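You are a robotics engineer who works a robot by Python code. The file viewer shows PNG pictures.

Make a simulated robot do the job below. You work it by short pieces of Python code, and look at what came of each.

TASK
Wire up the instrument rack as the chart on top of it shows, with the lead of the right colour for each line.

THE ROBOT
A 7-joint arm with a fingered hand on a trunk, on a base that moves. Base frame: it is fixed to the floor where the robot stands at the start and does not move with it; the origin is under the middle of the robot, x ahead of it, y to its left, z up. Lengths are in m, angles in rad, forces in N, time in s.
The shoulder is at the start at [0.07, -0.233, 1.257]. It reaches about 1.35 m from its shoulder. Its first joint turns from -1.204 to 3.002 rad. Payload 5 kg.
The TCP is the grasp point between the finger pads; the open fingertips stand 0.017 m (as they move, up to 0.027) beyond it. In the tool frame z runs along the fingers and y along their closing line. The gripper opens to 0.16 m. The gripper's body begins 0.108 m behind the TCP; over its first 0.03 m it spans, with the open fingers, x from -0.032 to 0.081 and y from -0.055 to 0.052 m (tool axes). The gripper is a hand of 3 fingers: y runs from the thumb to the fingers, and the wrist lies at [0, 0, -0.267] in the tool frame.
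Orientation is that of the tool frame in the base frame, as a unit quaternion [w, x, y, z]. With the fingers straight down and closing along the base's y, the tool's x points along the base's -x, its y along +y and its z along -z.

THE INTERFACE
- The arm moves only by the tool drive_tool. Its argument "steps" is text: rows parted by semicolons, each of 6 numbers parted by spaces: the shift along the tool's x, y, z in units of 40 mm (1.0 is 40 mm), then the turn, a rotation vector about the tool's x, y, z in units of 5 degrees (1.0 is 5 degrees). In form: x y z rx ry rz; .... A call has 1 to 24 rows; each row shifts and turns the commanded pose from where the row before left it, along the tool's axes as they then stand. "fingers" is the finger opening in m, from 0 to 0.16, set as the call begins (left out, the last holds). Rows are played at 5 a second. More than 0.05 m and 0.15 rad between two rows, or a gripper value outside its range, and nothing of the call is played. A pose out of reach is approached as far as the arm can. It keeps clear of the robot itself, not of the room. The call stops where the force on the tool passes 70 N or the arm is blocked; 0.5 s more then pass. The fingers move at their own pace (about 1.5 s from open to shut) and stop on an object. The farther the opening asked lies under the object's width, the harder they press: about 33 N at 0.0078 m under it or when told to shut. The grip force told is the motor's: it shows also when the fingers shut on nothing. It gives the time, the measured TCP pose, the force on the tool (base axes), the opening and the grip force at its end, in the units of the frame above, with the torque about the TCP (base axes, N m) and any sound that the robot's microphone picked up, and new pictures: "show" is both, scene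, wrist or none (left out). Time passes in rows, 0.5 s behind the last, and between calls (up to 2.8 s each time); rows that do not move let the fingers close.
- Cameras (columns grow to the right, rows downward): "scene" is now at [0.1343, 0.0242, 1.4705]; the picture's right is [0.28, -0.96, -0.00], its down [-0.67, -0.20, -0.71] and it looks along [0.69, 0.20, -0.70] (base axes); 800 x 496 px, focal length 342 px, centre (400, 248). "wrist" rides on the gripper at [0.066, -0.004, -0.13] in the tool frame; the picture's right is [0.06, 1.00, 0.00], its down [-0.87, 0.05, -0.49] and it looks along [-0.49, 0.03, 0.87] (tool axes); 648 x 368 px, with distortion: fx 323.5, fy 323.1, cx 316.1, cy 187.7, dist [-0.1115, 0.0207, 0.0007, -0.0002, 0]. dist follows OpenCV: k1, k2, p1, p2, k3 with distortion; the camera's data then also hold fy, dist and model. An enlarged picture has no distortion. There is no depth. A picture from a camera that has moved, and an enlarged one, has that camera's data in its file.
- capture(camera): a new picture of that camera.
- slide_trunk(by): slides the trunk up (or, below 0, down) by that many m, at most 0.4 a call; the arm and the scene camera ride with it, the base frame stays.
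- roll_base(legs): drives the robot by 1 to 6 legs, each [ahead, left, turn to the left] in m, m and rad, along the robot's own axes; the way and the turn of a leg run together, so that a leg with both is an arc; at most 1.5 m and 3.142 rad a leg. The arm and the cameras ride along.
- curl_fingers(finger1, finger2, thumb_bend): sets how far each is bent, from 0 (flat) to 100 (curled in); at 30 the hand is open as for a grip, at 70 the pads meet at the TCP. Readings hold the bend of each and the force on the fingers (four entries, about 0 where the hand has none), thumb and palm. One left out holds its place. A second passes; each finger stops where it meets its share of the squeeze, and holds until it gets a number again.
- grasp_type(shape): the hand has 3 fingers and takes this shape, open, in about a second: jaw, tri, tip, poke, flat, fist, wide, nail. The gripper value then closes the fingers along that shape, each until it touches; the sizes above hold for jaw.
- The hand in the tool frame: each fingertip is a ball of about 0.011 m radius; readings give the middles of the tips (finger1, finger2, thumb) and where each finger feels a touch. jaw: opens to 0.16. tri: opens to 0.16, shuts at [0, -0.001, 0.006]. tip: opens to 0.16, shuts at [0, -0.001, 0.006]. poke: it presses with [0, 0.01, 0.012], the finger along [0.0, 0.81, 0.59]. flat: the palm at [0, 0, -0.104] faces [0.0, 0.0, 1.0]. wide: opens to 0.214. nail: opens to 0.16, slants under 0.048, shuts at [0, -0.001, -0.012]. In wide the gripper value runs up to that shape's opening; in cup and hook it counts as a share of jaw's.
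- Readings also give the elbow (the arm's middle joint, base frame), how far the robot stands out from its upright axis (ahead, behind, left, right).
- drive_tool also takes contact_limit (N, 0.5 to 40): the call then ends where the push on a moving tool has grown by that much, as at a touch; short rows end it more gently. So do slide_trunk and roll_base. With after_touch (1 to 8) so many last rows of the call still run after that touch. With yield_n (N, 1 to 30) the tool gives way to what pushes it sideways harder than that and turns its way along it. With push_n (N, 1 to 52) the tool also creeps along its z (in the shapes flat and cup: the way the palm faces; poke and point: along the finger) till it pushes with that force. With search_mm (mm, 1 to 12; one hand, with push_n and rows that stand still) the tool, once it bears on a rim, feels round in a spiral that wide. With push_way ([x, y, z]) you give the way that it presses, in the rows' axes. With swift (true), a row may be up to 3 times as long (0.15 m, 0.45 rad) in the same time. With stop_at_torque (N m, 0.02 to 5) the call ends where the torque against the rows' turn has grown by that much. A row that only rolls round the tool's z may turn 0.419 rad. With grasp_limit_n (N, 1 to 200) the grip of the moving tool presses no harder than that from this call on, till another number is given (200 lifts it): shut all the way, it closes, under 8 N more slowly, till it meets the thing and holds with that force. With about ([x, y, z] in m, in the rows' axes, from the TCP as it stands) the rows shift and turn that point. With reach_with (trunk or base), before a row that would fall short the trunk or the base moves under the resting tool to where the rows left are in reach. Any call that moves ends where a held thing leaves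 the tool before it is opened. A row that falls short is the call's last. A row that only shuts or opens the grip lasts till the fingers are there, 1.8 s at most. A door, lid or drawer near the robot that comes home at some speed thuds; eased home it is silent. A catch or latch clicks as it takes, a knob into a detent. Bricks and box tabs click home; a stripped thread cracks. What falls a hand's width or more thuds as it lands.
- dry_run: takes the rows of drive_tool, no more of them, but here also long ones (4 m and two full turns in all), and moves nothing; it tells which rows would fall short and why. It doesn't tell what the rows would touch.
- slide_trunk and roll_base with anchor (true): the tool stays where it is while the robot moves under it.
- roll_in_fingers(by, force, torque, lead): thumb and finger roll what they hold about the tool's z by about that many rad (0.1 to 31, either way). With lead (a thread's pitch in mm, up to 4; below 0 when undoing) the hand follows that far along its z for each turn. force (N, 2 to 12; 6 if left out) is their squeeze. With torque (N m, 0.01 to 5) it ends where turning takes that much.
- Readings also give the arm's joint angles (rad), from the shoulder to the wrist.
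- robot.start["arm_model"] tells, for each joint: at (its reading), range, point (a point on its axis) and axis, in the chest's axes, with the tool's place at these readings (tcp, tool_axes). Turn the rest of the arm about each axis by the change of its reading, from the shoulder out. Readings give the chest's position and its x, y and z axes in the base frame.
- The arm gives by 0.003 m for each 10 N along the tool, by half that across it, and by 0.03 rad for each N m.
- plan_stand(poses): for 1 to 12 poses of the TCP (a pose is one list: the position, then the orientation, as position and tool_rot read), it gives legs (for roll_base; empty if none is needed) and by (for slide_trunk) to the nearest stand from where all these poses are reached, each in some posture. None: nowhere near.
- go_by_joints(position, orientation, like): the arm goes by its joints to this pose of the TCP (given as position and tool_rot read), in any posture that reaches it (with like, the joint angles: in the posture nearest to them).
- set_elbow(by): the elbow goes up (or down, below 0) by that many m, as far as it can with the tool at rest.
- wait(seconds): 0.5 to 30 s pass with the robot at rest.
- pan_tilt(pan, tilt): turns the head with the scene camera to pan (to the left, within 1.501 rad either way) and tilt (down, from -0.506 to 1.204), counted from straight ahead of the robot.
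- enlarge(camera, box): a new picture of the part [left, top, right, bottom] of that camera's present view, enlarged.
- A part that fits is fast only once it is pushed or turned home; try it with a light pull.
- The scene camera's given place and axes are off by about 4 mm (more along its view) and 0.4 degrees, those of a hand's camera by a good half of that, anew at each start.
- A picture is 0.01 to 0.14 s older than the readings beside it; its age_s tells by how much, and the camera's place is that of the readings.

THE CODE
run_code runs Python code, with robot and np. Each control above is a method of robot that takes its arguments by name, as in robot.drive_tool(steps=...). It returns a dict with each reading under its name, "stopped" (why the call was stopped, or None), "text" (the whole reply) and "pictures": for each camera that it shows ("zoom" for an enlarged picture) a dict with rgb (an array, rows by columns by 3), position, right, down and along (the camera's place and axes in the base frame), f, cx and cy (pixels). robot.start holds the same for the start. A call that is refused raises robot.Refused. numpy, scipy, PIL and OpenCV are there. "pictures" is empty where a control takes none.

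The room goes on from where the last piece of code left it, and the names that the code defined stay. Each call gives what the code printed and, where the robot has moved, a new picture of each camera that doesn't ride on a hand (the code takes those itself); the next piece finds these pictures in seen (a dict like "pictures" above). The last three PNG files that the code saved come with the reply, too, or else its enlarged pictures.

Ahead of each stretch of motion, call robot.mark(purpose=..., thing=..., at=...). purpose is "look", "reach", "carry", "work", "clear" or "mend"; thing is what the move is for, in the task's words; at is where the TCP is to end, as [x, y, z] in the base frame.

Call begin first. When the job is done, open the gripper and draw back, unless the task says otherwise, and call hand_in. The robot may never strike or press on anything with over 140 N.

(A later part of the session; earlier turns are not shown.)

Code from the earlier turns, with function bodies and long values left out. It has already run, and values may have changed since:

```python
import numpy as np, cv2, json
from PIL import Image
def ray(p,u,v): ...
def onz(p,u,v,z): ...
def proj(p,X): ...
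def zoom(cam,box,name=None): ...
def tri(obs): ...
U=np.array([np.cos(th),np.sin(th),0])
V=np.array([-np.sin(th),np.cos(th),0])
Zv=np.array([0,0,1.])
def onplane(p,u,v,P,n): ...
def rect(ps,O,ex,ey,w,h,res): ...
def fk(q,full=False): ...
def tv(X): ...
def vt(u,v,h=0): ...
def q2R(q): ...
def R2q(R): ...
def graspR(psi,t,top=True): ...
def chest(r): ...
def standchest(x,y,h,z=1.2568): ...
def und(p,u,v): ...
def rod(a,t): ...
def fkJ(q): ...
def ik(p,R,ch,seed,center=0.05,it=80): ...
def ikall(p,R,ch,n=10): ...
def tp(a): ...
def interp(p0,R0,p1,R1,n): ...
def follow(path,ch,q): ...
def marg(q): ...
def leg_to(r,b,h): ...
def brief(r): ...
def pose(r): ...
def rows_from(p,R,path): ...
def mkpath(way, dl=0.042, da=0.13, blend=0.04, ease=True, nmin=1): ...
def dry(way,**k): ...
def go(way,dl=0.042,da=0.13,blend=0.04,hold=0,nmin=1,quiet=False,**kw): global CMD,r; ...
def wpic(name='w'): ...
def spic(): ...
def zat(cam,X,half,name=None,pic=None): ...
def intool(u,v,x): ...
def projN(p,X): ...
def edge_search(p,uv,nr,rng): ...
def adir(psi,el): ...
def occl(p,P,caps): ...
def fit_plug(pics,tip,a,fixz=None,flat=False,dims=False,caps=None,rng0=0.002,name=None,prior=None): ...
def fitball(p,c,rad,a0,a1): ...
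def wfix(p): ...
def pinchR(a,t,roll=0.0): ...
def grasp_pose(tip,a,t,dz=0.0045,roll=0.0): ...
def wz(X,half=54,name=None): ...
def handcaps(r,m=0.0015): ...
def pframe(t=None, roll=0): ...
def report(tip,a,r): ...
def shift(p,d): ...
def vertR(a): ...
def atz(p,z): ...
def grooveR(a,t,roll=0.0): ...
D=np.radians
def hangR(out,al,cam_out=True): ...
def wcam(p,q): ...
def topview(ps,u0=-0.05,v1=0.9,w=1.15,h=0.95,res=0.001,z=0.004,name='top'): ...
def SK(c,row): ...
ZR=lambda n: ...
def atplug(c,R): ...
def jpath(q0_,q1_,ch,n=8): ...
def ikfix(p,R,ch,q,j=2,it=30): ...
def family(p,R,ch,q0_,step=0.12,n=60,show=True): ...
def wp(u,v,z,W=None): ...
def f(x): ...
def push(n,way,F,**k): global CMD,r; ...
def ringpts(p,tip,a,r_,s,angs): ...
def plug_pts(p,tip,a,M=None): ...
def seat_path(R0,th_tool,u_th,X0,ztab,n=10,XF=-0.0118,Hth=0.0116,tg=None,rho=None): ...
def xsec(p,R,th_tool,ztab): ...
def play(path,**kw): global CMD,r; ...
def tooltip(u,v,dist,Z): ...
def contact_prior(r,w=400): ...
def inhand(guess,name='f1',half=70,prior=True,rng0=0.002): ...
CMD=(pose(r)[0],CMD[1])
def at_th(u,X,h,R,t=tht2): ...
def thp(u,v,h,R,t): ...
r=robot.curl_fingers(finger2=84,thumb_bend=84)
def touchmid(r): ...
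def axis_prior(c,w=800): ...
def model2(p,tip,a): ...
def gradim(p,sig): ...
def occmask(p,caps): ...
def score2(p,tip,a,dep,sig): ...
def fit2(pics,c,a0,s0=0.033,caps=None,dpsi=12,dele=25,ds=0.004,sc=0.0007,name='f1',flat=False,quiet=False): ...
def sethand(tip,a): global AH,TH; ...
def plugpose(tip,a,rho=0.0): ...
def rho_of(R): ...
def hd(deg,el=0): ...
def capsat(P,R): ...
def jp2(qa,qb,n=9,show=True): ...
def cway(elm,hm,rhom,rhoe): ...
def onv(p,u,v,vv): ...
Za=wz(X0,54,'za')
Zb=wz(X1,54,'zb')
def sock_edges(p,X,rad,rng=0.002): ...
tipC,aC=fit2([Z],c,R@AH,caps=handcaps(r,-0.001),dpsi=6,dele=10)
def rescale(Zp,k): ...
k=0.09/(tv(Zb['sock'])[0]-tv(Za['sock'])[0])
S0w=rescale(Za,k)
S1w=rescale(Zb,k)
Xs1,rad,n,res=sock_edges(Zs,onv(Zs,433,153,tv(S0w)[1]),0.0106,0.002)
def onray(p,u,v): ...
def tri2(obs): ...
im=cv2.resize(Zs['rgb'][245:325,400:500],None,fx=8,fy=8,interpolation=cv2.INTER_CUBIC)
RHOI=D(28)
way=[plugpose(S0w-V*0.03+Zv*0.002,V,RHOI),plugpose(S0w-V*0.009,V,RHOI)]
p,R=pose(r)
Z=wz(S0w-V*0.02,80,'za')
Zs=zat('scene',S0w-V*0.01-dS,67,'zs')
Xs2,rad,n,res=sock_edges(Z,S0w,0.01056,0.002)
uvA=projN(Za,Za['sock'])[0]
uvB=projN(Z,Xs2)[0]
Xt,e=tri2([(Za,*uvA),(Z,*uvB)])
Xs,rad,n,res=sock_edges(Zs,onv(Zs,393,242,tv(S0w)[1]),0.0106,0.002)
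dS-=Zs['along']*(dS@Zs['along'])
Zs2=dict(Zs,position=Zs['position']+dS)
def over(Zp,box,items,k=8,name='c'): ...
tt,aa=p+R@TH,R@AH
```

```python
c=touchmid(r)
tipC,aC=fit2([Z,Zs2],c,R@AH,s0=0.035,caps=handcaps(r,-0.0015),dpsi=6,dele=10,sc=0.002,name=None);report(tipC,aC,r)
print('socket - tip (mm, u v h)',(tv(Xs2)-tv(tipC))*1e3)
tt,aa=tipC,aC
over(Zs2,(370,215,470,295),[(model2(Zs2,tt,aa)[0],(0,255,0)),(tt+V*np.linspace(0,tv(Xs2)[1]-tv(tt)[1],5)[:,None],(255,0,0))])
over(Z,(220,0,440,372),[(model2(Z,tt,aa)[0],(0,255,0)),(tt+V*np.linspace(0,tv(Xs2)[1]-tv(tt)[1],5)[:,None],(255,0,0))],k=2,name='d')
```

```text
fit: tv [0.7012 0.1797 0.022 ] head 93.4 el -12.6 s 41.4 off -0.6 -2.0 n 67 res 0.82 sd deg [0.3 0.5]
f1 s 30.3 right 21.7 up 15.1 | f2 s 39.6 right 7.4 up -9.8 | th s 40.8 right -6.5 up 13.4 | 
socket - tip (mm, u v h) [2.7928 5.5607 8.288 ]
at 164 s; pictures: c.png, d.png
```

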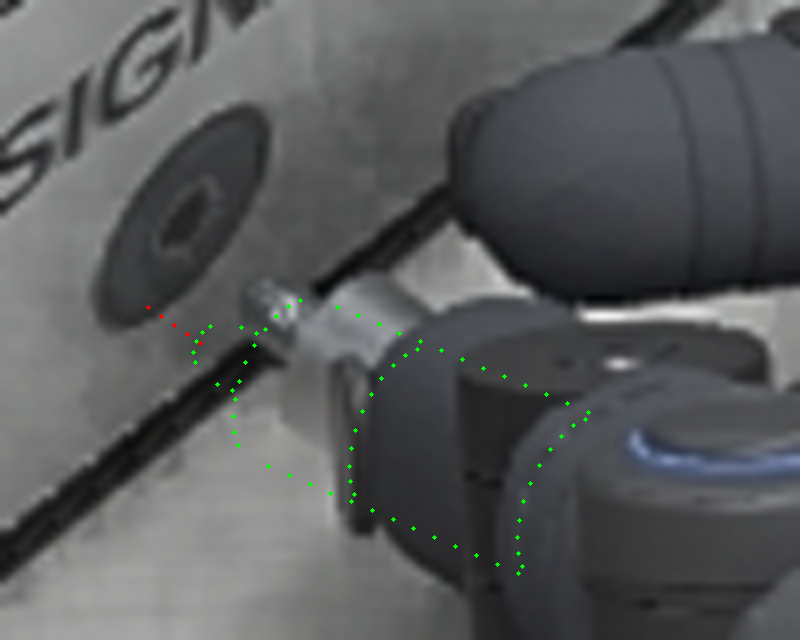

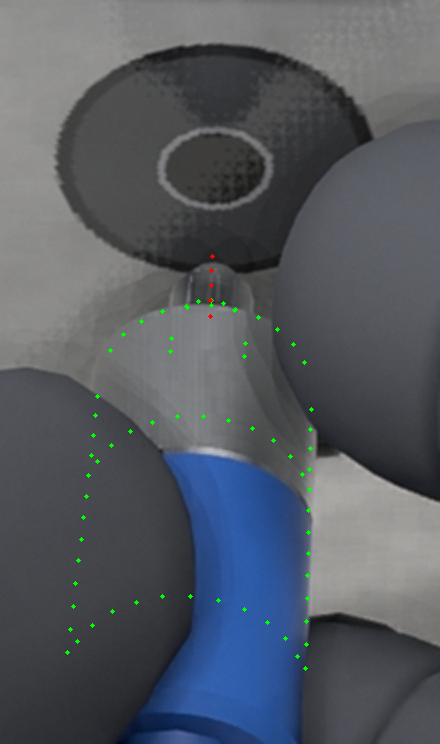

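```python
Bc,e=tri2([(Z,326.5,149.5),(Zs2,370+268/8,215+305/8)]);print(tv(Bc),e,'model ball',tv(p+R@TH-R@AH*0.0025))
print('socket - ball',(tv(Xs2)-tv(Bc))*1e3)
T=[p+R@np.array(t) for t in r['touch'][1:]];F=[p+R@np.array(t) for t in r['fingertips'][1:]]
print(tv(c),tv((F[0]+F[1])/2));a_=(Bc-c);print(np.linalg.norm(a_),np.degrees(np.arctan2(a_@V,a_@U)),np.degrees(np.arcsin(a_[2]/np.linalg.norm(a_))))
tipD,aD=fit2([Z],c,R@AH,s0=0.034,caps=handcaps(r,-0.0015),dpsi=4,dele=6,ds=0.002,sc=0.0007,name='f1');report(tipD,aD,r);print((tv(Xs2)-tv(tipD))*1e3)
```

```text
[0.7035 0.1751 0.0283] [np.float64(0.009930613257866875), np.float64(0.009930613257773236)] model ball [0.7051 0.1722 0.0317]
socket - ball [ 0.452  10.0998  1.9929]
[0.7041 0.1398 0.033 ] [0.7039 0.141  0.0325]
0.035638231997790114 90.98774484563332 -7.618109201630477
fit: tv [0.7054 0.1723 0.0335] head 87.5 el -0.1 s 32.5 off -0.1 0.6 n 38 res 0.68 sd deg [0.2 0.3]
f1 s 16.7 right 19.7 up 9.8 | f2 s 32.5 right 7.0 up -12.5 | th s 30.2 right -7.3 up 10.4 | 
[-1.4516 12.9876 -3.2095]
at 164 s; pictures: f1.png
```

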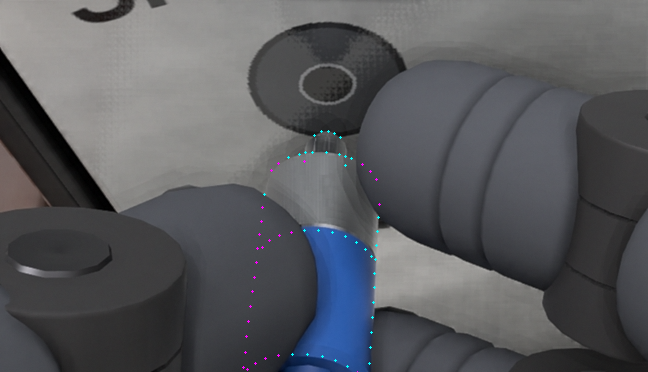

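```python
sethand(tipD,aD);S00=Xt.copy()
P0=CMD[0]+U*0.0002+Zv*0.0017;R0=CMD[1]
robot.mark(purpose='work',thing='blue plug into LOCK-IN SIGNAL',at=[float(x) for x in P0+V*0.017])
go([(P0+V*0.002,R0),(P0+V*0.018,R0)],dl=0.003,blend=0,contact_limit=4)
p,R=pose(r);print('tip',tv(p+R@TH),'F',np.array(r['contact_force'])@np.column_stack([U,V,Zv]))
Z=wz(S00-V*0.012,80,'za');Zs=zat('scene',S00-V*0.01-dS,67,'zs')
```

```text
in hand mm [ 8.5078  8.0626 30.2592] [0.4804 0.0753 0.8738] angle to z 29.1
{'time': 165.4, 'stopped': "stopped in row 7: the force on the tool changed by as much as was asked; the commanded pose now lies on the row's line, as far along as the tool got", 'position': [1.1084, -0.1873, 0.7836], 'tool_rot': [-0.444, 0.741, 0.398, 0.31], 'contact_force': [0.4, 0.5, 0.8], 'wrist_torque': [0.04, -0.02, 0.01], 'width': 0.015, 'finger_force': 16.6, 'fingertips': [[0.0149, 0.0207, 0.0065], [-0.0147, 0.0173, 0.0042], [0.0003, -0.0051, -0.0002]], 'finger forces': [0.0, 17.0, 0.0, 0.1, 16.6, 0.0], 'joint angles': [0.442, 1.215, -1.681, 1.077, 0.826, 0.318, -2.663], 'robot x, y, heading': [0.1391, -0.4681, 1.177], 'trunk travel left (down, up)': [-0.928, 0.012]}
EXTRA {'touch': [None, [-0.0116, 0.0118, 0.0032], [-0.0036, -0.0002, 0.0017]], "joints allow a turn about the tool's z of": [6.283, -0.524], 'stopped in row 7': "the force on the tool changed by as much as was asked; the commanded pose now lies on the row's line, as far along as the tool got"}
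err mm [-3.491  -6.5737  0.281 ] deg [ 0.0991  0.009  -0.0479]
tip [0.7041 0.1844 0.0352] F [0.1974 0.6091 0.8   ]
at 165 s; pictures: scene, za.png, zs.png
```

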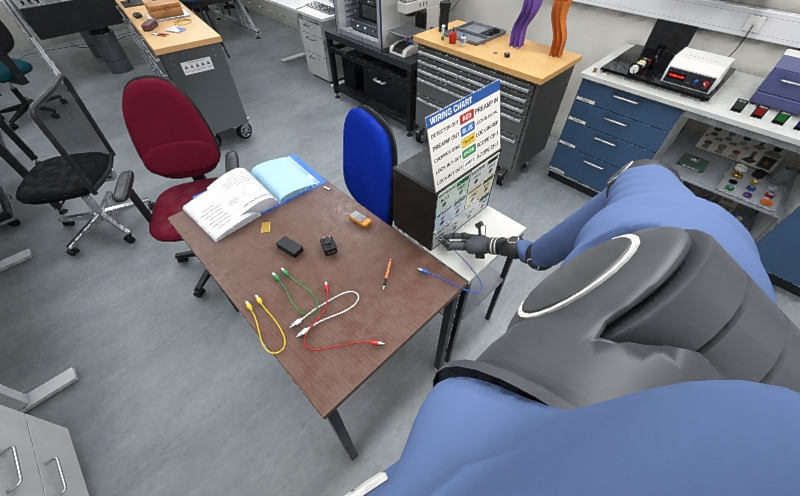

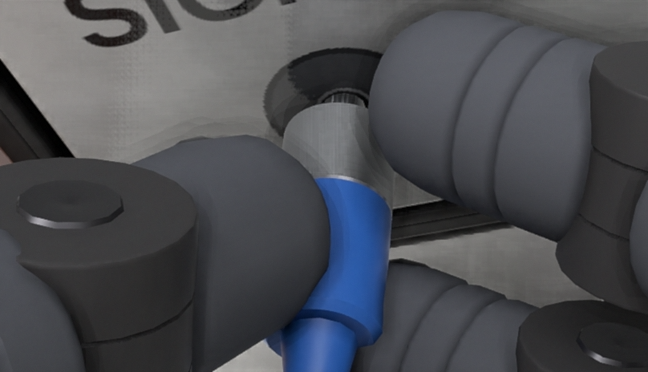

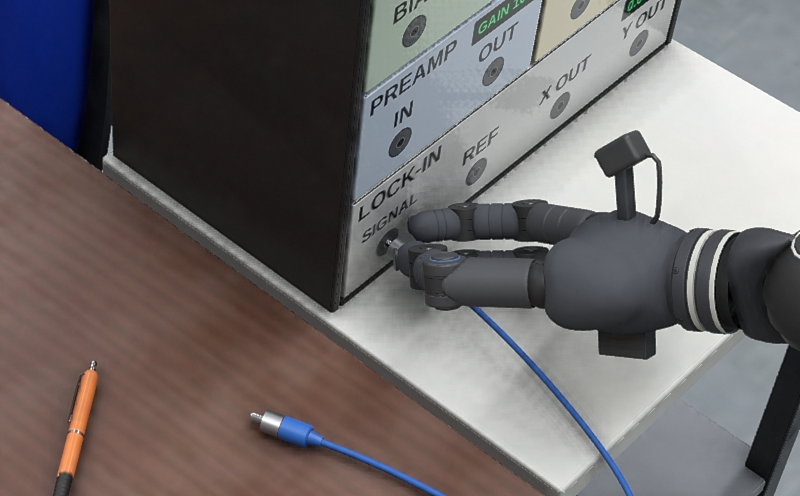

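```python
def FT(r,k='contact_force'): return (np.array(r[k])@np.column_stack([U,V,Zv])).round(1)
push(6,V,10)
p,R=pose(r);print('tip',tv(p+R@TH),'F',FT(r),FT(r,'mean force'));print(r['text'][-300:])
Z=wz(S00-V*0.012,80,'za');Zs=zat('scene',S00-V*0.01-dS,67,'zs')
```

```text
{'time': 166.8, 'stopped': None, 'position': [1.1109, -0.1861, 0.7831], 'tool_rot': [-0.442, 0.742, 0.398, 0.308], 'contact_force': [-3.8, -8.8, 1.2], 'wrist_torque': [-0.04, 0.0, -0.06], 'width': 0.0149, 'finger_force': 19.0, 'fingertips': [[0.0149, 0.0207, 0.0065], [-0.0142, 0.0162, 0.0043], [0.0003, -0.0051, -0.0002]], 'finger forces': [2.1, 17.8, 0.0, 0.1, 18.7, 0.0], 'joint angles': [0.447, 1.215, -1.681, 1.075, 0.813, 0.319, -2.663], 'robot x, y, heading': [0.1391, -0.4682, 1.175], 'trunk travel left (down, up)': [-0.928, 0.012]}
EXTRA {'mean force': [-2.84, -6.92, 0.77], 'touch': [[0.0201, 0.0183, 0.0182], [-0.0122, 0.0118, 0.0028], [-0.0038, 0.0, 0.0016]], "joints allow a turn about the tool's z of": [6.283, -0.524]}
tip [0.7061 0.1863 0.0345] F [-0.4 -9.6  1.2] [-0.2 -7.5  0.8]
0.524]
trunk travel left (down, up): [-0.928, 0.012]
robot x, y, heading: [0.1391, -0.4682, 1.175]
stands out: [0.662, 0.28, 0.28, 0.908]
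chest position: [0.151, -0.4684, 1.5365]
chest axes: [[0.3821, 0.9241, -0.0013], [-0.9241, 0.3821, 0.0067], [0.0067, -0.0014, 1.0]]
head pan, tilt: [-0.75, 0.848]
at 167 s; pictures: scene, za.png, zs.png
```

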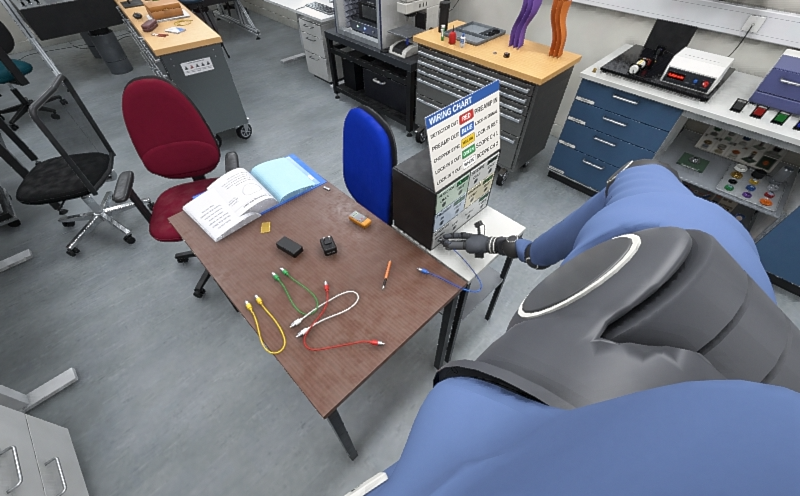

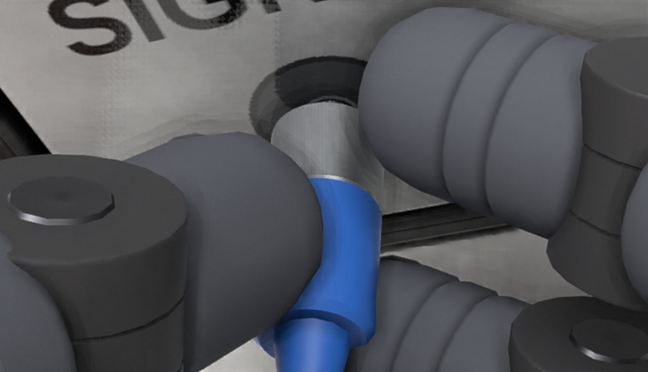

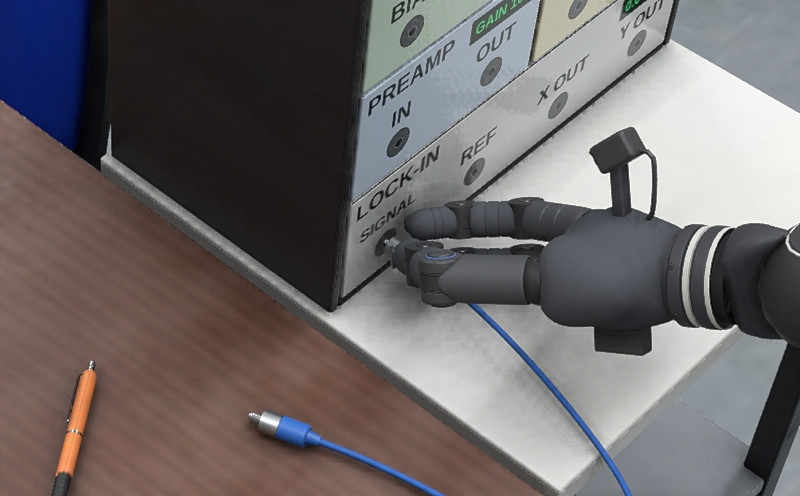

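```python
print('panel touch',tv(p+R@np.array(r['touch'][0])))
push(6,V,18)
p,R=pose(r);print('tip',tv(p+R@TH),'F',FT(r),FT(r,'mean force'))
if r['touch'][0]:print('panel touch',tv(p+R@np.array(r['touch'][0])))
Z=wz(S00-V*0.012,80,'za');Zs=zat('scene',S00-V*0.01-dS,67,'zs')
over(Zs,(350,205,450,285),[])
```

```text
panel touch [0.7221 0.1815 0.0447]
{'time': 168.2, 'stopped': None, 'position': [1.1124, -0.1866, 0.7819], 'tool_rot': [-0.441, 0.743, 0.397, 0.308], 'contact_force': [-6.8, -17.3, 0.2], 'wrist_torque': [-0.09, 0.03, -0.2], 'width': 0.0125, 'finger_force': 17.5, 'fingertips': [[0.0154, 0.0186, 0.0057], [-0.0152, 0.0191, 0.0051], [0.0006, -0.0036, -0.0008]], 'finger forces': [9.3, 12.1, 0.0, 0.0, 13.2, 0.0], 'joint angles': [0.45, 1.213, -1.681, 1.075, 0.806, 0.314, -2.663], 'robot x, y, heading': [0.139, -0.4682, 1.175], 'trunk travel left (down, up)': [-0.928, 0.012]}
EXTRA {'mean force': [-5.33, -14.67, 0.23], 'touch': [[0.0215, 0.0162, 0.0167], [-0.0125, 0.0144, 0.0035], [-0.0045, 0.002, 0.0024]], "joints allow a turn about the tool's z of": [6.283, -0.524]}
tip [0.7077 0.1864 0.0332] F [ -0.2 -18.6   0.2] [  0.2 -15.6   0.2]
panel touch [0.7226 0.1808 0.0461]
at 168 s; pictures: scene, za.png, zs.png, c.png
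```

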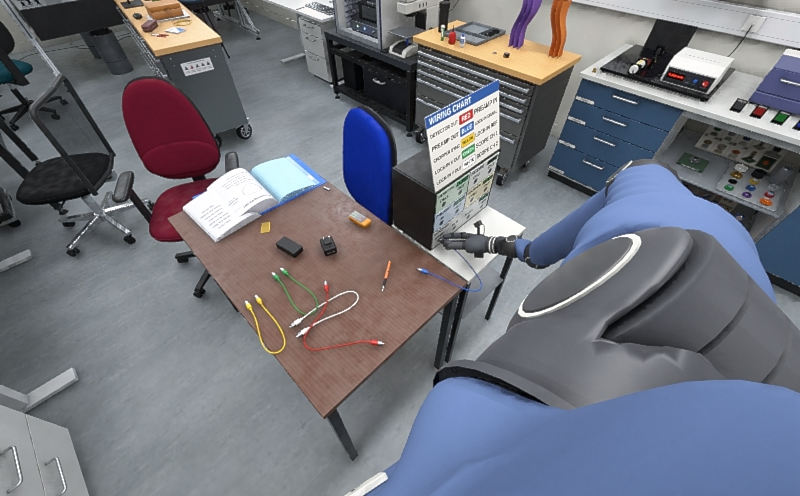

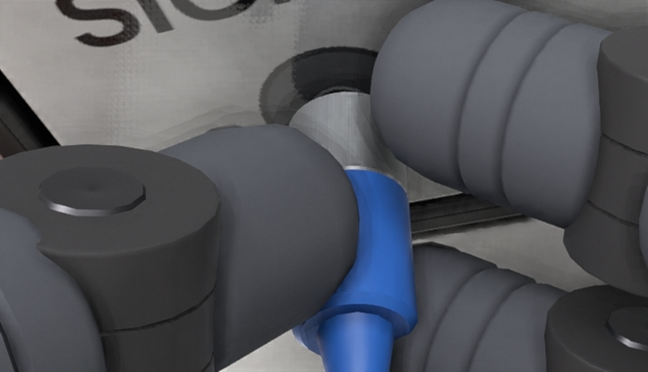

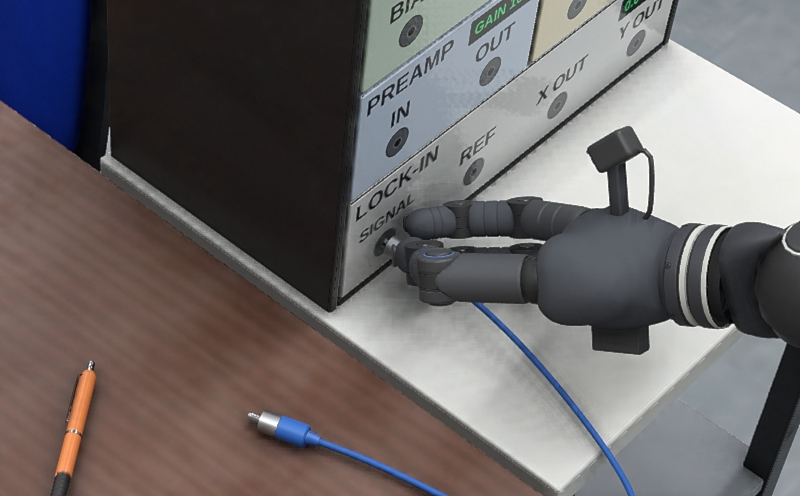

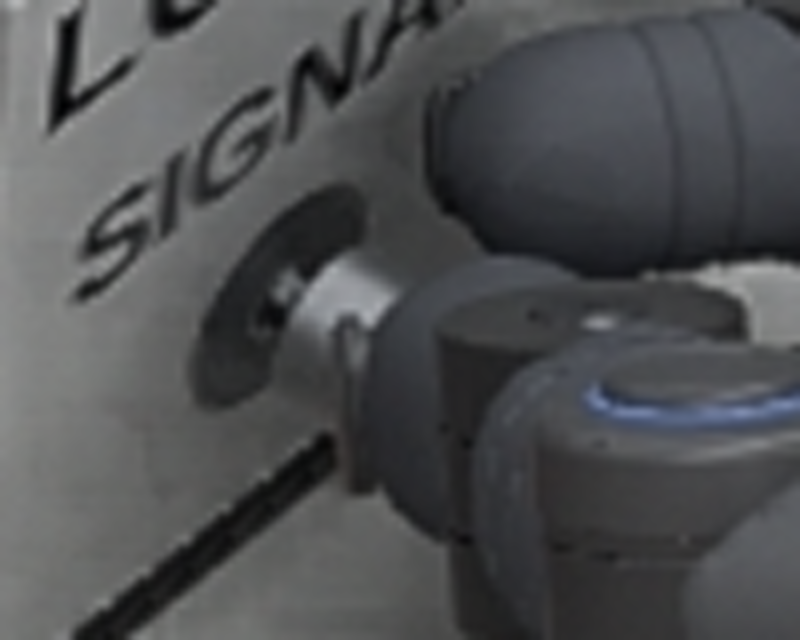

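```python
c=touchmid(r);print('pinch',tv(c),'socket',tv(S00))
tipD,aD=fit2([Z],c,V,s0=0.032,caps=handcaps(r,-0.0015),dpsi=14,dele=14,ds=0.003,sc=0.0007,name='f1');report(tipD,aD,r)
T=[p+R@np.array(t) for t in r['touch']];F=[p+R@np.array(t) for t in r['fingertips']]
n_=(T[1]-T[2]);n_/=np.linalg.norm(n_);print('pinch line',n_@np.column_stack([U,V,Zv]))
def bodypts(P,Rr):
    B=[np.array([x,y,z]) for x in (-0.032,0.032) for y in (-0.055,0.052) for z in (-0.108,-0.138,-0.167)]
    return np.array([tv(P+Rr@b) for b in B])
for ang in (0,6,10,14,18):
  for nm,ax in (('pinch',n_),('yaw',-Zv)):
    Q=rod(ax,D(ang));Rr=Q@R;P=c+Q@(p-c);C=capsat(P,Rr);B=bodypts(P,Rr)
    print(nm,ang,'nail v',round(tv(c+Q@(T[0]-c))[1],4),'min h caps %.3f'%min(min(tv(a)[2],tv(b)[2])-cc for a,b,cc in C),'body',B[B[:,2].argmin()],'z',Rr[:,2]@np.column_stack([U,V,Zv]))
```

```text
pinch [0.7078 0.1543 0.0309] socket [0.7054 0.1808 0.0345]
fit: tv [0.704  0.1869 0.0394] head 97.4 el 14.7 s 33.9 off 0.5 -0.1 n 31 res 1.02 sd deg [0.2 0.4]
f1 s 19.1 right 18.5 up 10.6 | f2 s 38.5 right 6.5 up -9.9 | th s 28.9 right -7.1 up 13.1 | 
pinch line [ 0.5581 -0.166  -0.813 ]
pinch 0 nail v 0.1808 min h caps 0.006 body [0.7637 0.0467 0.0406] z [-0.2177  0.8807 -0.4207]
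yaw 0 nail v 0.1808 min h caps 0.006 body [0.7637 0.0467 0.0406] z [-0.2177  0.8807 -0.4207]
pinch 6 nail v 0.1785 min h caps 0.005 body [0.7542 0.042  0.035 ] z [-0.1341  0.9188 -0.3712]
yaw 6 nail v 0.1791 min h caps 0.006 body [0.7521 0.0415 0.0406] z [-0.1245  0.8986 -0.4207]
pinch 10 nail v 0.1769 min h caps 0.005 body [0.7477 0.0394 0.0311] z [-0.0773  0.9386 -0.3362]
yaw 10 nail v 0.1778 min h caps 0.006 body [0.7442 0.0387 0.0406] z [-0.0615  0.9051 -0.4207]
pinch 14 nail v 0.1751 min h caps 0.004 body [0.7412 0.0374 0.027 ] z [-0.0199  0.9538 -0.2999]
yaw 14 nail v 0.1765 min h caps 0.006 body [0.736  0.0364 0.0406] z [ 0.0018  0.9072 -0.4207]
pinch 18 nail v 0.1733 min h caps 0.004 body [0.7346 0.036  0.0228] z [ 0.0378  0.9642 -0.2624]
yaw 18 nail v 0.1749 min h caps 0.006 body [0.7277 0.0347 0.0406] z [ 0.0651  0.9048 -0.4207]
at 168 s; pictures: f1.png
```

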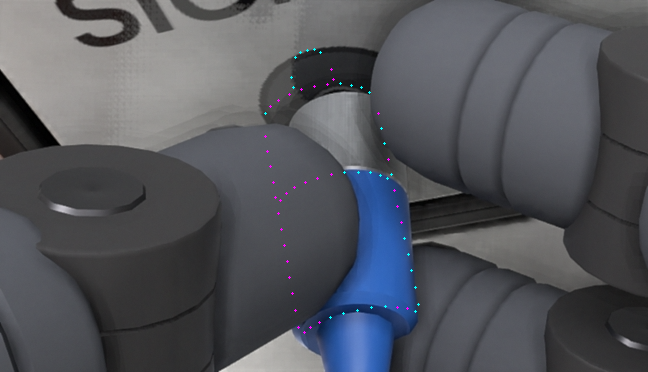

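```python
sh=-U*0.0012+Zv*0.002
path=[(CMD[0]+sh*0.5,CMD[1]),(CMD[0]+sh,CMD[1])]
cc=c-n_*0.002
for k in np.linspace(0,1,6)[1:]:
    Q=rod(n_,D(15*k));path.append((cc+Q@(CMD[0]-cc)+sh,Q@CMD[1]))
path.append(path[-1])
dry([path[-1]])
Rm=rod(n_,D(7.5))@CMD[1]
play(path,push_n=5,push_way=[float(x) for x in Rm.T@V]);CMD=(pose(r)[0],CMD[1])
def state():
    p,R=pose(r);o='F %s'%FT(r)
    if 'touch' in r and r['touch'][1] and r['touch'][2]:o+=' pinch %s'%tv(touchmid(r))
    print(o,'f1 nail',tv(p+R@np.array([0.0205,0.018,0.018])),r.get('sound',''))
state()
Z=wz(S00-V*0.012,80,'za');Zs=zat('scene',S00-V*0.01-dS,67,'zs');over(Zs,(350,205,450,285),[])
```

```text
4 rows; dry: every row is in reach
fingertips at the last pose, as now bent (base frame): [[1.136, -0.18, 0.791], [1.122, -0.183, 0.764], [1.109, -0.178, 0.788]]
{'time': 170.1, 'stopped': None, 'position': [1.1094, -0.1837, 0.7843], 'tool_rot': [-0.431, 0.737, 0.322, 0.409], 'contact_force': [-2.0, -3.7, -3.8], 'wrist_torque': [-0.08, 0.06, 0.0], 'width': 0.0124, 'finger_force': 10.5, 'fingertips': [[0.0148, 0.0202, 0.0065], [-0.0143, 0.0192, 0.0045], [-0.0002, -0.0019, -0.0013]], 'finger forces': [0.1, 11.7, 0.1, 0.0, 9.5, 0.0], 'joint angles': [0.351, 1.171, -1.614, 1.127, 0.962, 0.052, -2.714], 'robot x, y, heading': [0.1391, -0.4681, 1.175], 'trunk travel left (down, up)': [-0.928, 0.012]}
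EXTRA {'touch': [None, [-0.011, 0.0152, 0.0045], [-0.0038, 0.0041, 0.0005]], "joints allow a turn about the tool's z of": [6.283, -0.349]}
F [-0.6 -4.2 -3.8] pinch [0.7062 0.1565 0.034 ] f1 nail [0.7244 0.1782 0.0509]
at 170 s; pictures: scene, za.png, zs.png, c.png
```

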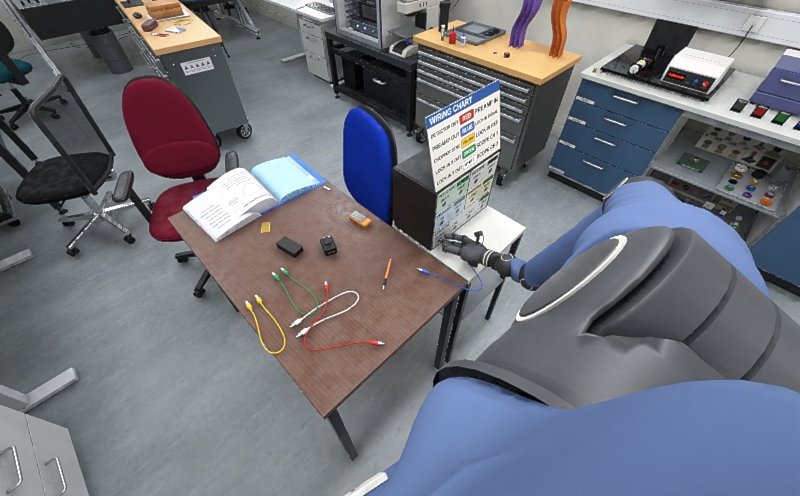

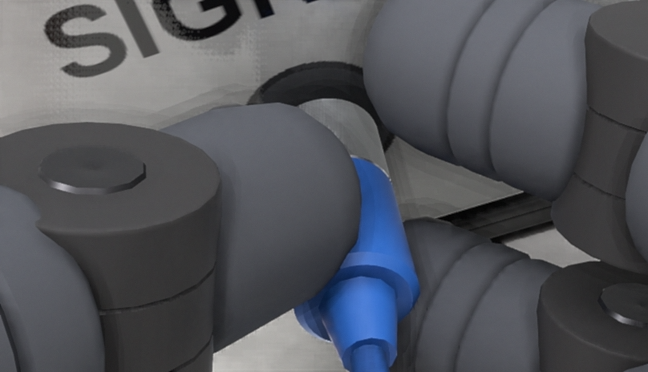

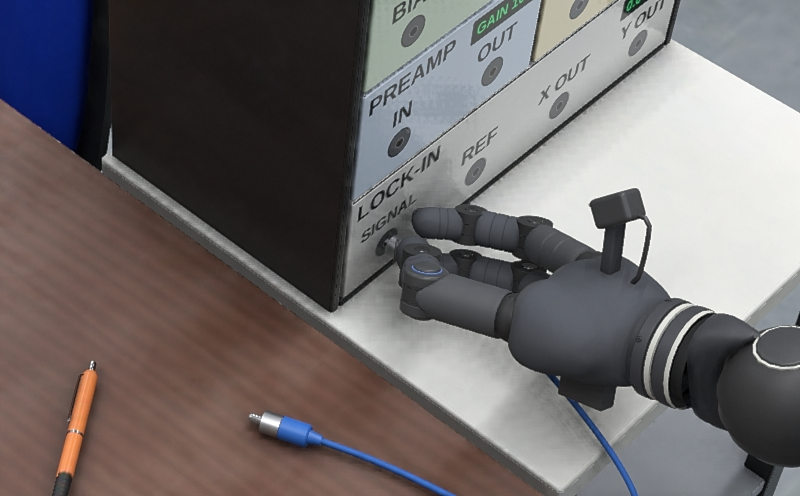

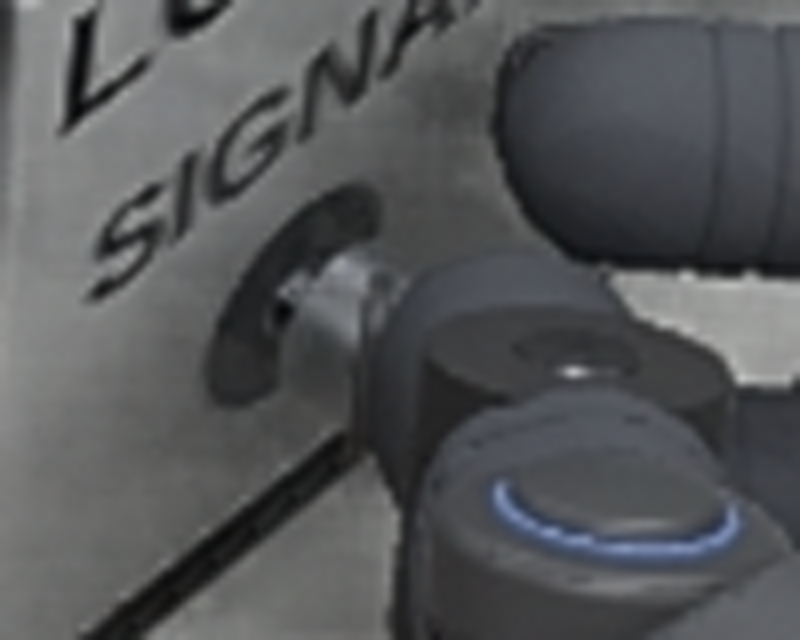

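```python
p,R=pose(r);c=touchmid(r)
Z=wz(c+V*0.008,60,'za')
tipD,aD=fit2([Z],c,V,s0=0.030,caps=handcaps(r,-0.002),dpsi=14,dele=16,ds=0.004,sc=0.0007,name='f1');report(tipD,aD,r)
Xs3,rad,n,res=sock_edges(Z,S00,0.0103,0.001);print(tv(Xs3),rad,n)
```

```text
fit: tv [0.706  0.1862 0.0348] head 90.9 el 1.0 s 29.7 off 0.3 0.3 n 32 res 0.43 sd deg [0.1 0.3]
f1 s 20.9 right 18.0 up 14.0 | f2 s 30.9 right 5.8 up -10.5 | th s 29.8 right -8.2 up 11.4 | 
[0.706  0.1808 0.0343] 0.010273137719021826 7
at 170 s; pictures: za.png, f1.png
```

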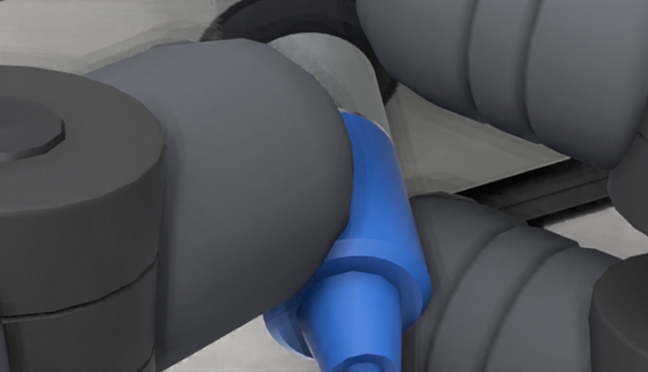

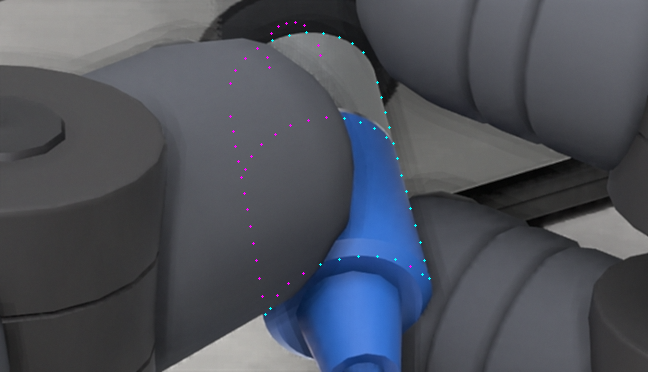

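```python
r=robot.drive_tool(steps=ZR(1),grasp_limit_n=33)
r=robot.curl_fingers(finger2=90,thumb_bend=84);brief(r);state();print(r['text'])
```

```text
{'time': 171.2, 'stopped': None, 'position': [1.1103, -0.1831, 0.7837], 'tool_rot': [-0.432, 0.738, 0.321, 0.408], 'contact_force': [-1.7, -1.9, -5.7], 'wrist_torque': [-0.1, 0.09, -0.04], 'width': 0.0106, 'finger_force': 18.9, 'fingertips': [[0.0148, 0.0202, 0.0065], [-0.0147, 0.0217, 0.0047], [0.0002, 0.0021, -0.0038]], 'finger forces': [0.0, 21.1, 0.0, 0.0, 17.0, 0.0], 'joint angles': [0.353, 1.169, -1.613, 1.127, 0.962, 0.051, -2.714], 'robot x, y, heading': [0.1391, -0.4681, 1.175], 'trunk travel left (down, up)': [-0.928, 0.012]}
EXTRA {'mean force': [-2.02, -2.5, -3.35], 'touch': [None, [-0.0119, 0.018, 0.0032], [-0.0045, 0.0069, -0.0024]]}
F [-0.9 -2.4 -5.7] pinch [0.7091 0.1549 0.0322] f1 nail [0.7251 0.179  0.0502] 
time: 171.2
position: [1.1103, -0.1831, 0.7837]
tool_rot: [-0.432, 0.738, 0.321, 0.408]
contact_force: [-1.7, -1.9, -5.7]
mean force: [-2.02, -2.5, -3.35]
wrist_torque: [-0.1, 0.09, -0.04]
width: 0.0106
finger_force: 18.9
shape: fingers
bend: [65.0, 65.0, 75.0]
finger forces: [0.0, 21.1, 0.0, 0.0, 17.0, 0.0]
fingertips: [[0.0148, 0.0202, 0.0065], [-0.0147, 0.0217, 0.0047], [0.0002, 0.0021, -0.0038]]
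touch: [-, [-0.0119, 0.018, 0.0032], [-0.0045, 0.0069, -0.0024]]
joint angles: [0.353, 1.169, -1.613, 1.127, 0.962, 0.051, -2.714]
elbow: [0.8772, -0.6059, 1.2988]
trunk travel left (down, up): [-0.928, 0.012]
robot x, y, heading: [0.1391, -0.4681, 1.175]
stands out: [0.659, 0.28, 0.28, 0.865]
chest position: [0.1507, -0.469, 1.5381]
chest axes: [[0.3819, 0.9242, -0.0022], [-0.9242, 0.3819, 0.0069], [0.0072, -0.0006, 1.0]]
head pan, tilt: [-0.75, 0.848]
at 171 s; pictures: scene
```

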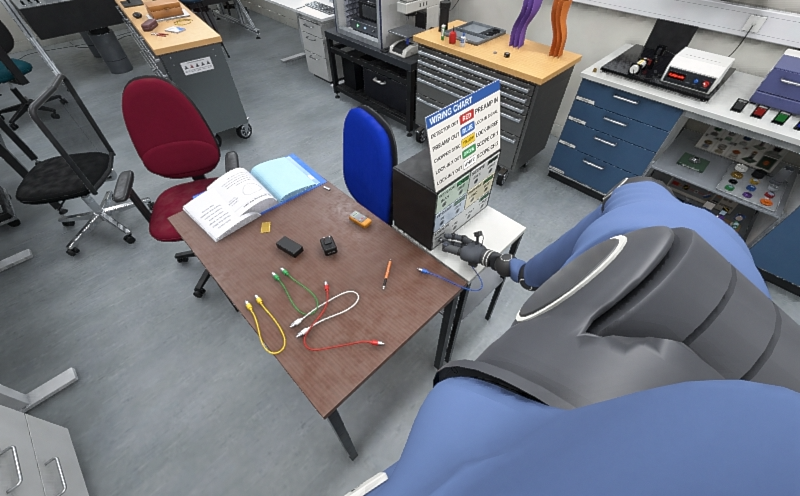

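```python
p,R=pose(r);c=touchmid(r)
Z=wz(c+V*0.008,60,'za')
tipD,aD=fit2([Z],c,V,s0=0.030,caps=handcaps(r,-0.002),dpsi=14,dele=16,ds=0.004,sc=0.0007,name='f1');report(tipD,aD,r)
Zs=zat('scene',S00-V*0.01-dS,67,'zs');over(Zs,(350,205,450,285),[])
```

```text
fit: tv [0.707  0.1852 0.036 ] head 95.6 el 6.3 s 30.6 off 0.9 0.4 n 32 res 0.52 sd deg [0.2 0.3]
f1 s 19.2 right 16.1 up 14.0 | f2 s 31.0 right 5.1 up -10.9 | th s 29.3 right -7.2 up 12.0 |
at 171 s; pictures: f1.png, zs.png, c.png
```

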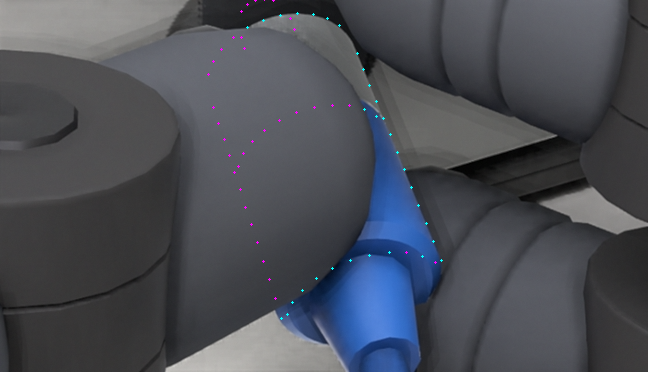

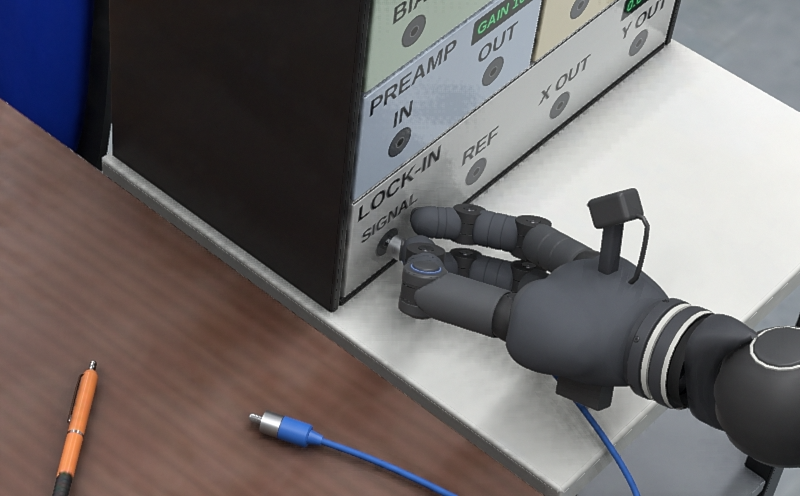

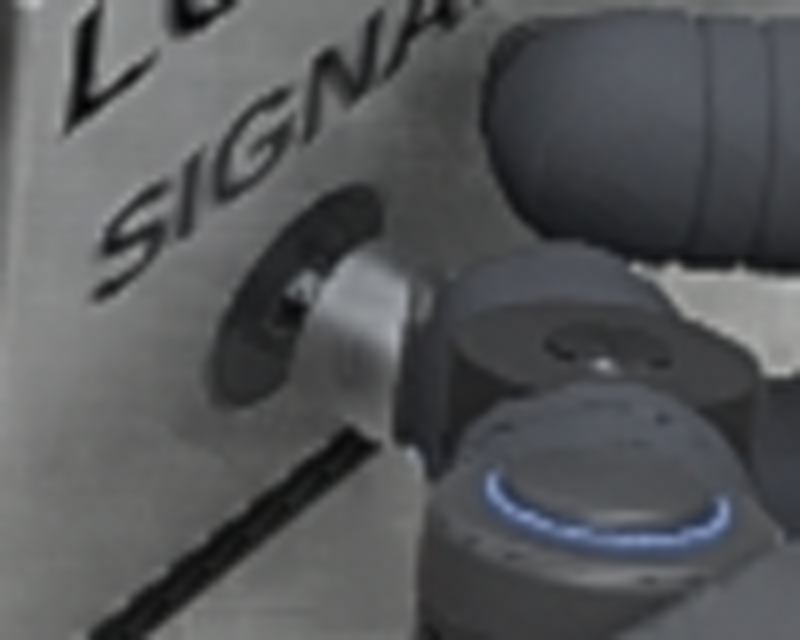

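```python
r=robot.curl_fingers(thumb_bend=73.5);brief(r);state();print(r['bend'])
```

```text
{'time': 172.5, 'stopped': None, 'position': [1.1104, -0.1831, 0.7858], 'tool_rot': [-0.432, 0.737, 0.32, 0.41], 'contact_force': [-1.7, 1.0, 0.3], 'wrist_torque': [-0.01, 0.05, -0.02], 'width': 0.0119, 'finger_force': 5.1, 'fingertips': [[0.0148, 0.0202, 0.0065], [-0.015, 0.0248, 0.0065], [0.0004, 0.0002, -0.0038]], 'finger forces': [0.0, 4.7, 0.0, 0.1, 5.0, 0.0], 'joint angles': [0.351, 1.168, -1.613, 1.122, 0.967, 0.052, -2.712], 'robot x, y, heading': [0.1391, -0.4681, 1.177], 'trunk travel left (down, up)': [-0.928, 0.012]}
EXTRA {'mean force': [-0.46, -1.21, -2.08], 'touch': [None, [-0.0114, 0.0204, 0.0041], [-0.0052, 0.0082, -0.0007]]}
F [-1.9  0.3  0.3] pinch [0.7108 0.1559 0.0332] f1 nail [0.7252 0.179  0.0524] 
[65.0, 63.0, 74.0]
at 173 s; pictures: scene
```

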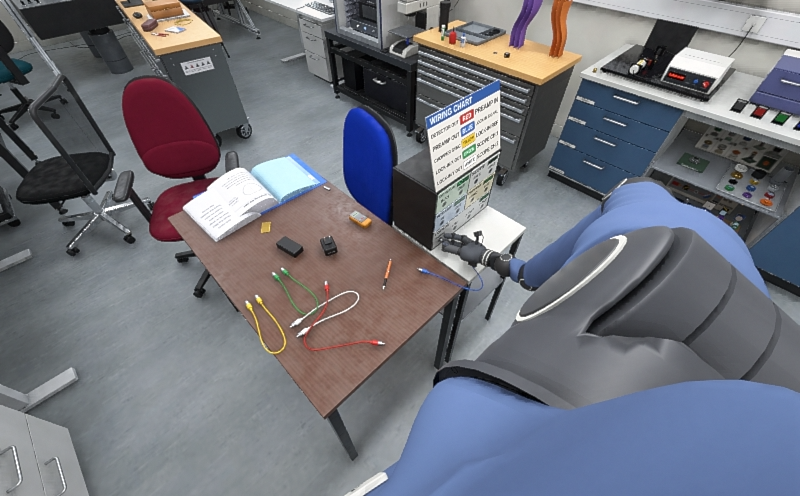

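```python
r=robot.curl_fingers(finger2=80);brief(r);state();print(r['bend'])
Z=wz(touchmid(r)+V*0.008,60,'za')
```

```text
{'time': 174.6, 'stopped': None, 'position': [1.1109, -0.1834, 0.786], 'tool_rot': [-0.431, 0.737, 0.32, 0.41], 'contact_force': [-0.6, -0.5, -0.9], 'wrist_torque': [-0.08, 0.05, -0.04], 'width': 0.0108, 'finger_force': 12.8, 'fingertips': [[0.0148, 0.0202, 0.0065], [-0.0154, 0.024, 0.0071], [-0.0005, 0.0012, -0.0029]], 'finger forces': [0.0, 13.8, 0.1, 0.1, 11.3, 0.1], 'joint angles': [0.353, 1.171, -1.613, 1.127, 0.962, 0.051, -2.714], 'robot x, y, heading': [0.139, -0.4681, 1.175], 'trunk travel left (down, up)': [-0.928, 0.012]}
EXTRA {'mean force': [0.17, -1.09, -0.17], 'touch': [None, [-0.0114, 0.0187, 0.0048], [-0.0049, 0.0083, 0.0]]}
F [-0.4 -0.7 -0.9] pinch [0.7107 0.1566 0.0336] f1 nail [0.7258 0.1789 0.0526] 
[65.0, 63.0, 75.0]
at 175 s; pictures: scene, za.png
```

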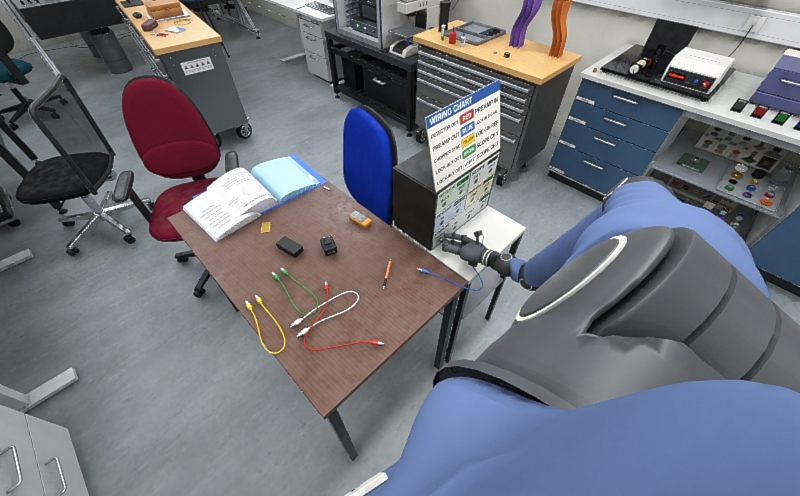

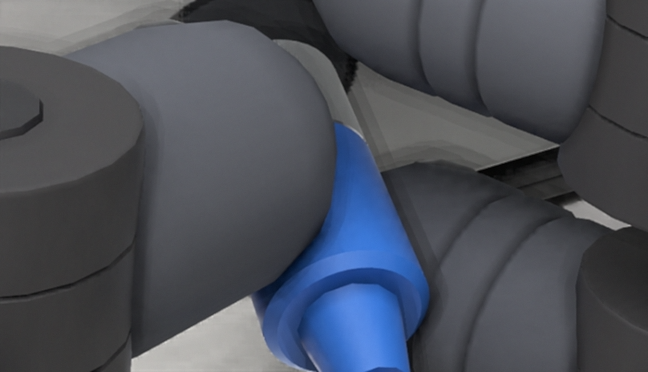

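```python
p,R=pose(r);c=touchmid(r)
tipD,aD=fit2([Z],c,hd(100,2),s0=0.029,caps=handcaps(r,-0.002),dpsi=10,dele=12,ds=0.004,sc=0.0007,name='f1');report(tipD,aD,r)
sethand(tipD,aD);print('rho',np.degrees(rho_of(R)))
Zs=zat('scene',S00-V*0.01-dS,67,'zs');over(Zs,(350,205,450,285),[])
```

```text
fit: tv [0.7064 0.1846 0.037 ] head 96.5 el 5.8 s 28.5 off -1.2 0.6 n 28 res 0.33 sd deg [0.2 0.2]
f1 s 19.1 right 17.2 up 15.1 | f2 s 29.0 right 8.1 up -12.3 | th s 27.9 right -7.3 up 12.3 | 
in hand mm [ 0.8231  5.2743 28.2017] [ 0.3148 -0.2442  0.9172] angle to z 23.5
rho -14.254890042456996
at 175 s; pictures: f1.png, zs.png, c.png
```

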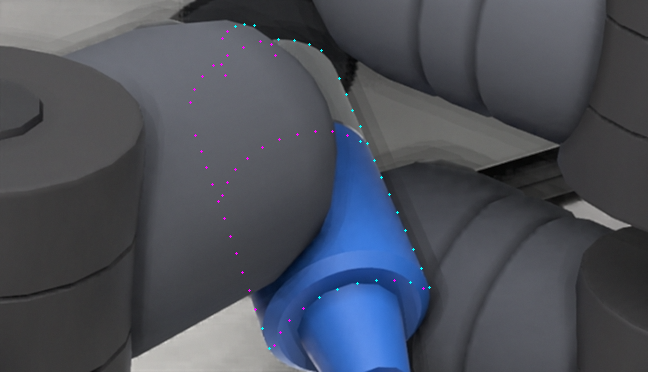

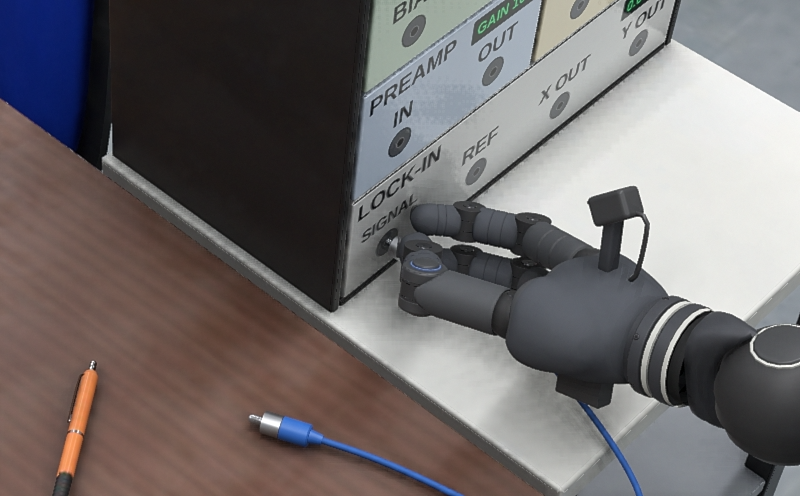

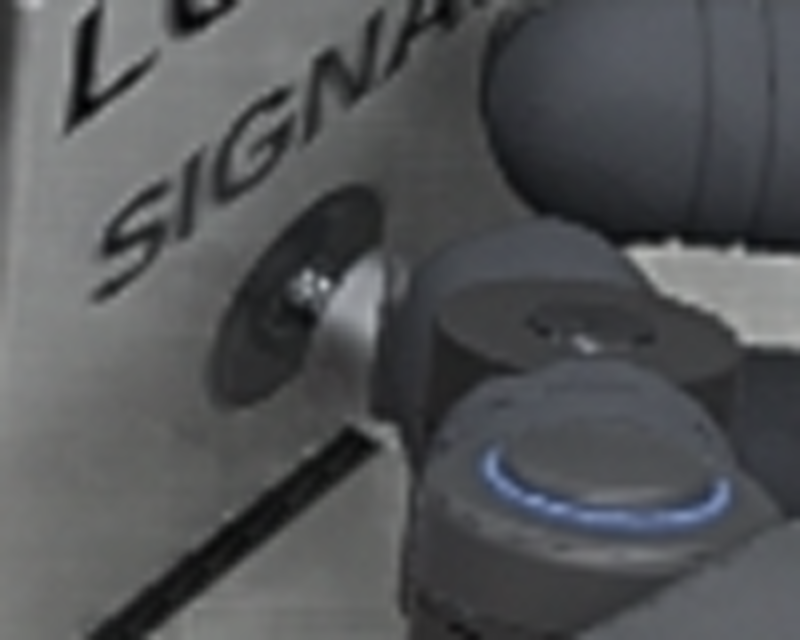

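```python
r=robot.curl_fingers(finger1=57,finger2=80);brief(r);state();print(r['bend'])
p,R=pose(r);c=touchmid(r)
Z=wz(c+V*0.008,60,'za')
tipD,aD=fit2([Z],c,R@AH,s0=0.029,caps=handcaps(r,-0.002),dpsi=10,dele=12,ds=0.004,sc=0.0007,name='f1');report(tipD,aD,r)
sethand(tipD,aD);print('rho',np.degrees(rho_of(R)))
```

```text
{'time': 175.9, 'stopped': None, 'position': [1.1108, -0.1835, 0.7867], 'tool_rot': [-0.431, 0.737, 0.321, 0.411], 'contact_force': [0.1, -3.1, 0.0], 'wrist_torque': [-0.06, 0.01, -0.04], 'width': 0.0296, 'finger_force': 13.3, 'fingertips': [[0.0147, 0.038, 0.0063], [-0.0151, 0.0208, 0.0052], [0.0004, -0.0038, -0.0007]], 'finger forces': [0.0, 14.2, 0.1, 0.1, 12.6, 0.0], 'joint angles': [0.353, 1.173, -1.613, 1.127, 0.963, 0.051, -2.714], 'robot x, y, heading': [0.139, -0.4681, 1.175], 'trunk travel left (down, up)': [-0.928, 0.012]}
EXTRA {'mean force': [-0.05, -2.52, -0.05], 'touch': [None, [-0.0121, 0.0152, 0.0049], [-0.005, 0.0038, 0.0014]]}
F [ 1.2 -2.9  0. ] pinch [0.7068 0.1575 0.0352] f1 nail [0.7257 0.1788 0.0534] 
[56.0, 65.0, 72.0]
fit: tv [0.7069 0.1852 0.0355] head 90.7 el -2.5 s 27.6 off 0.4 1.5 n 35 res 0.41 sd deg [0.2 0.2]
f1 s 22.0 right 34.9 up 7.7 | f2 s 28.3 right 7.5 up -12.1 | th s 28.0 right -9.2 up 12.4 | 
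in hand mm [-0.7231  6.5754 29.5354] [ 0.2288 -0.0978  0.9685] angle to z 14.4
rho -0.3112784322374074
at 176 s; pictures: scene, za.png, f1.png
```

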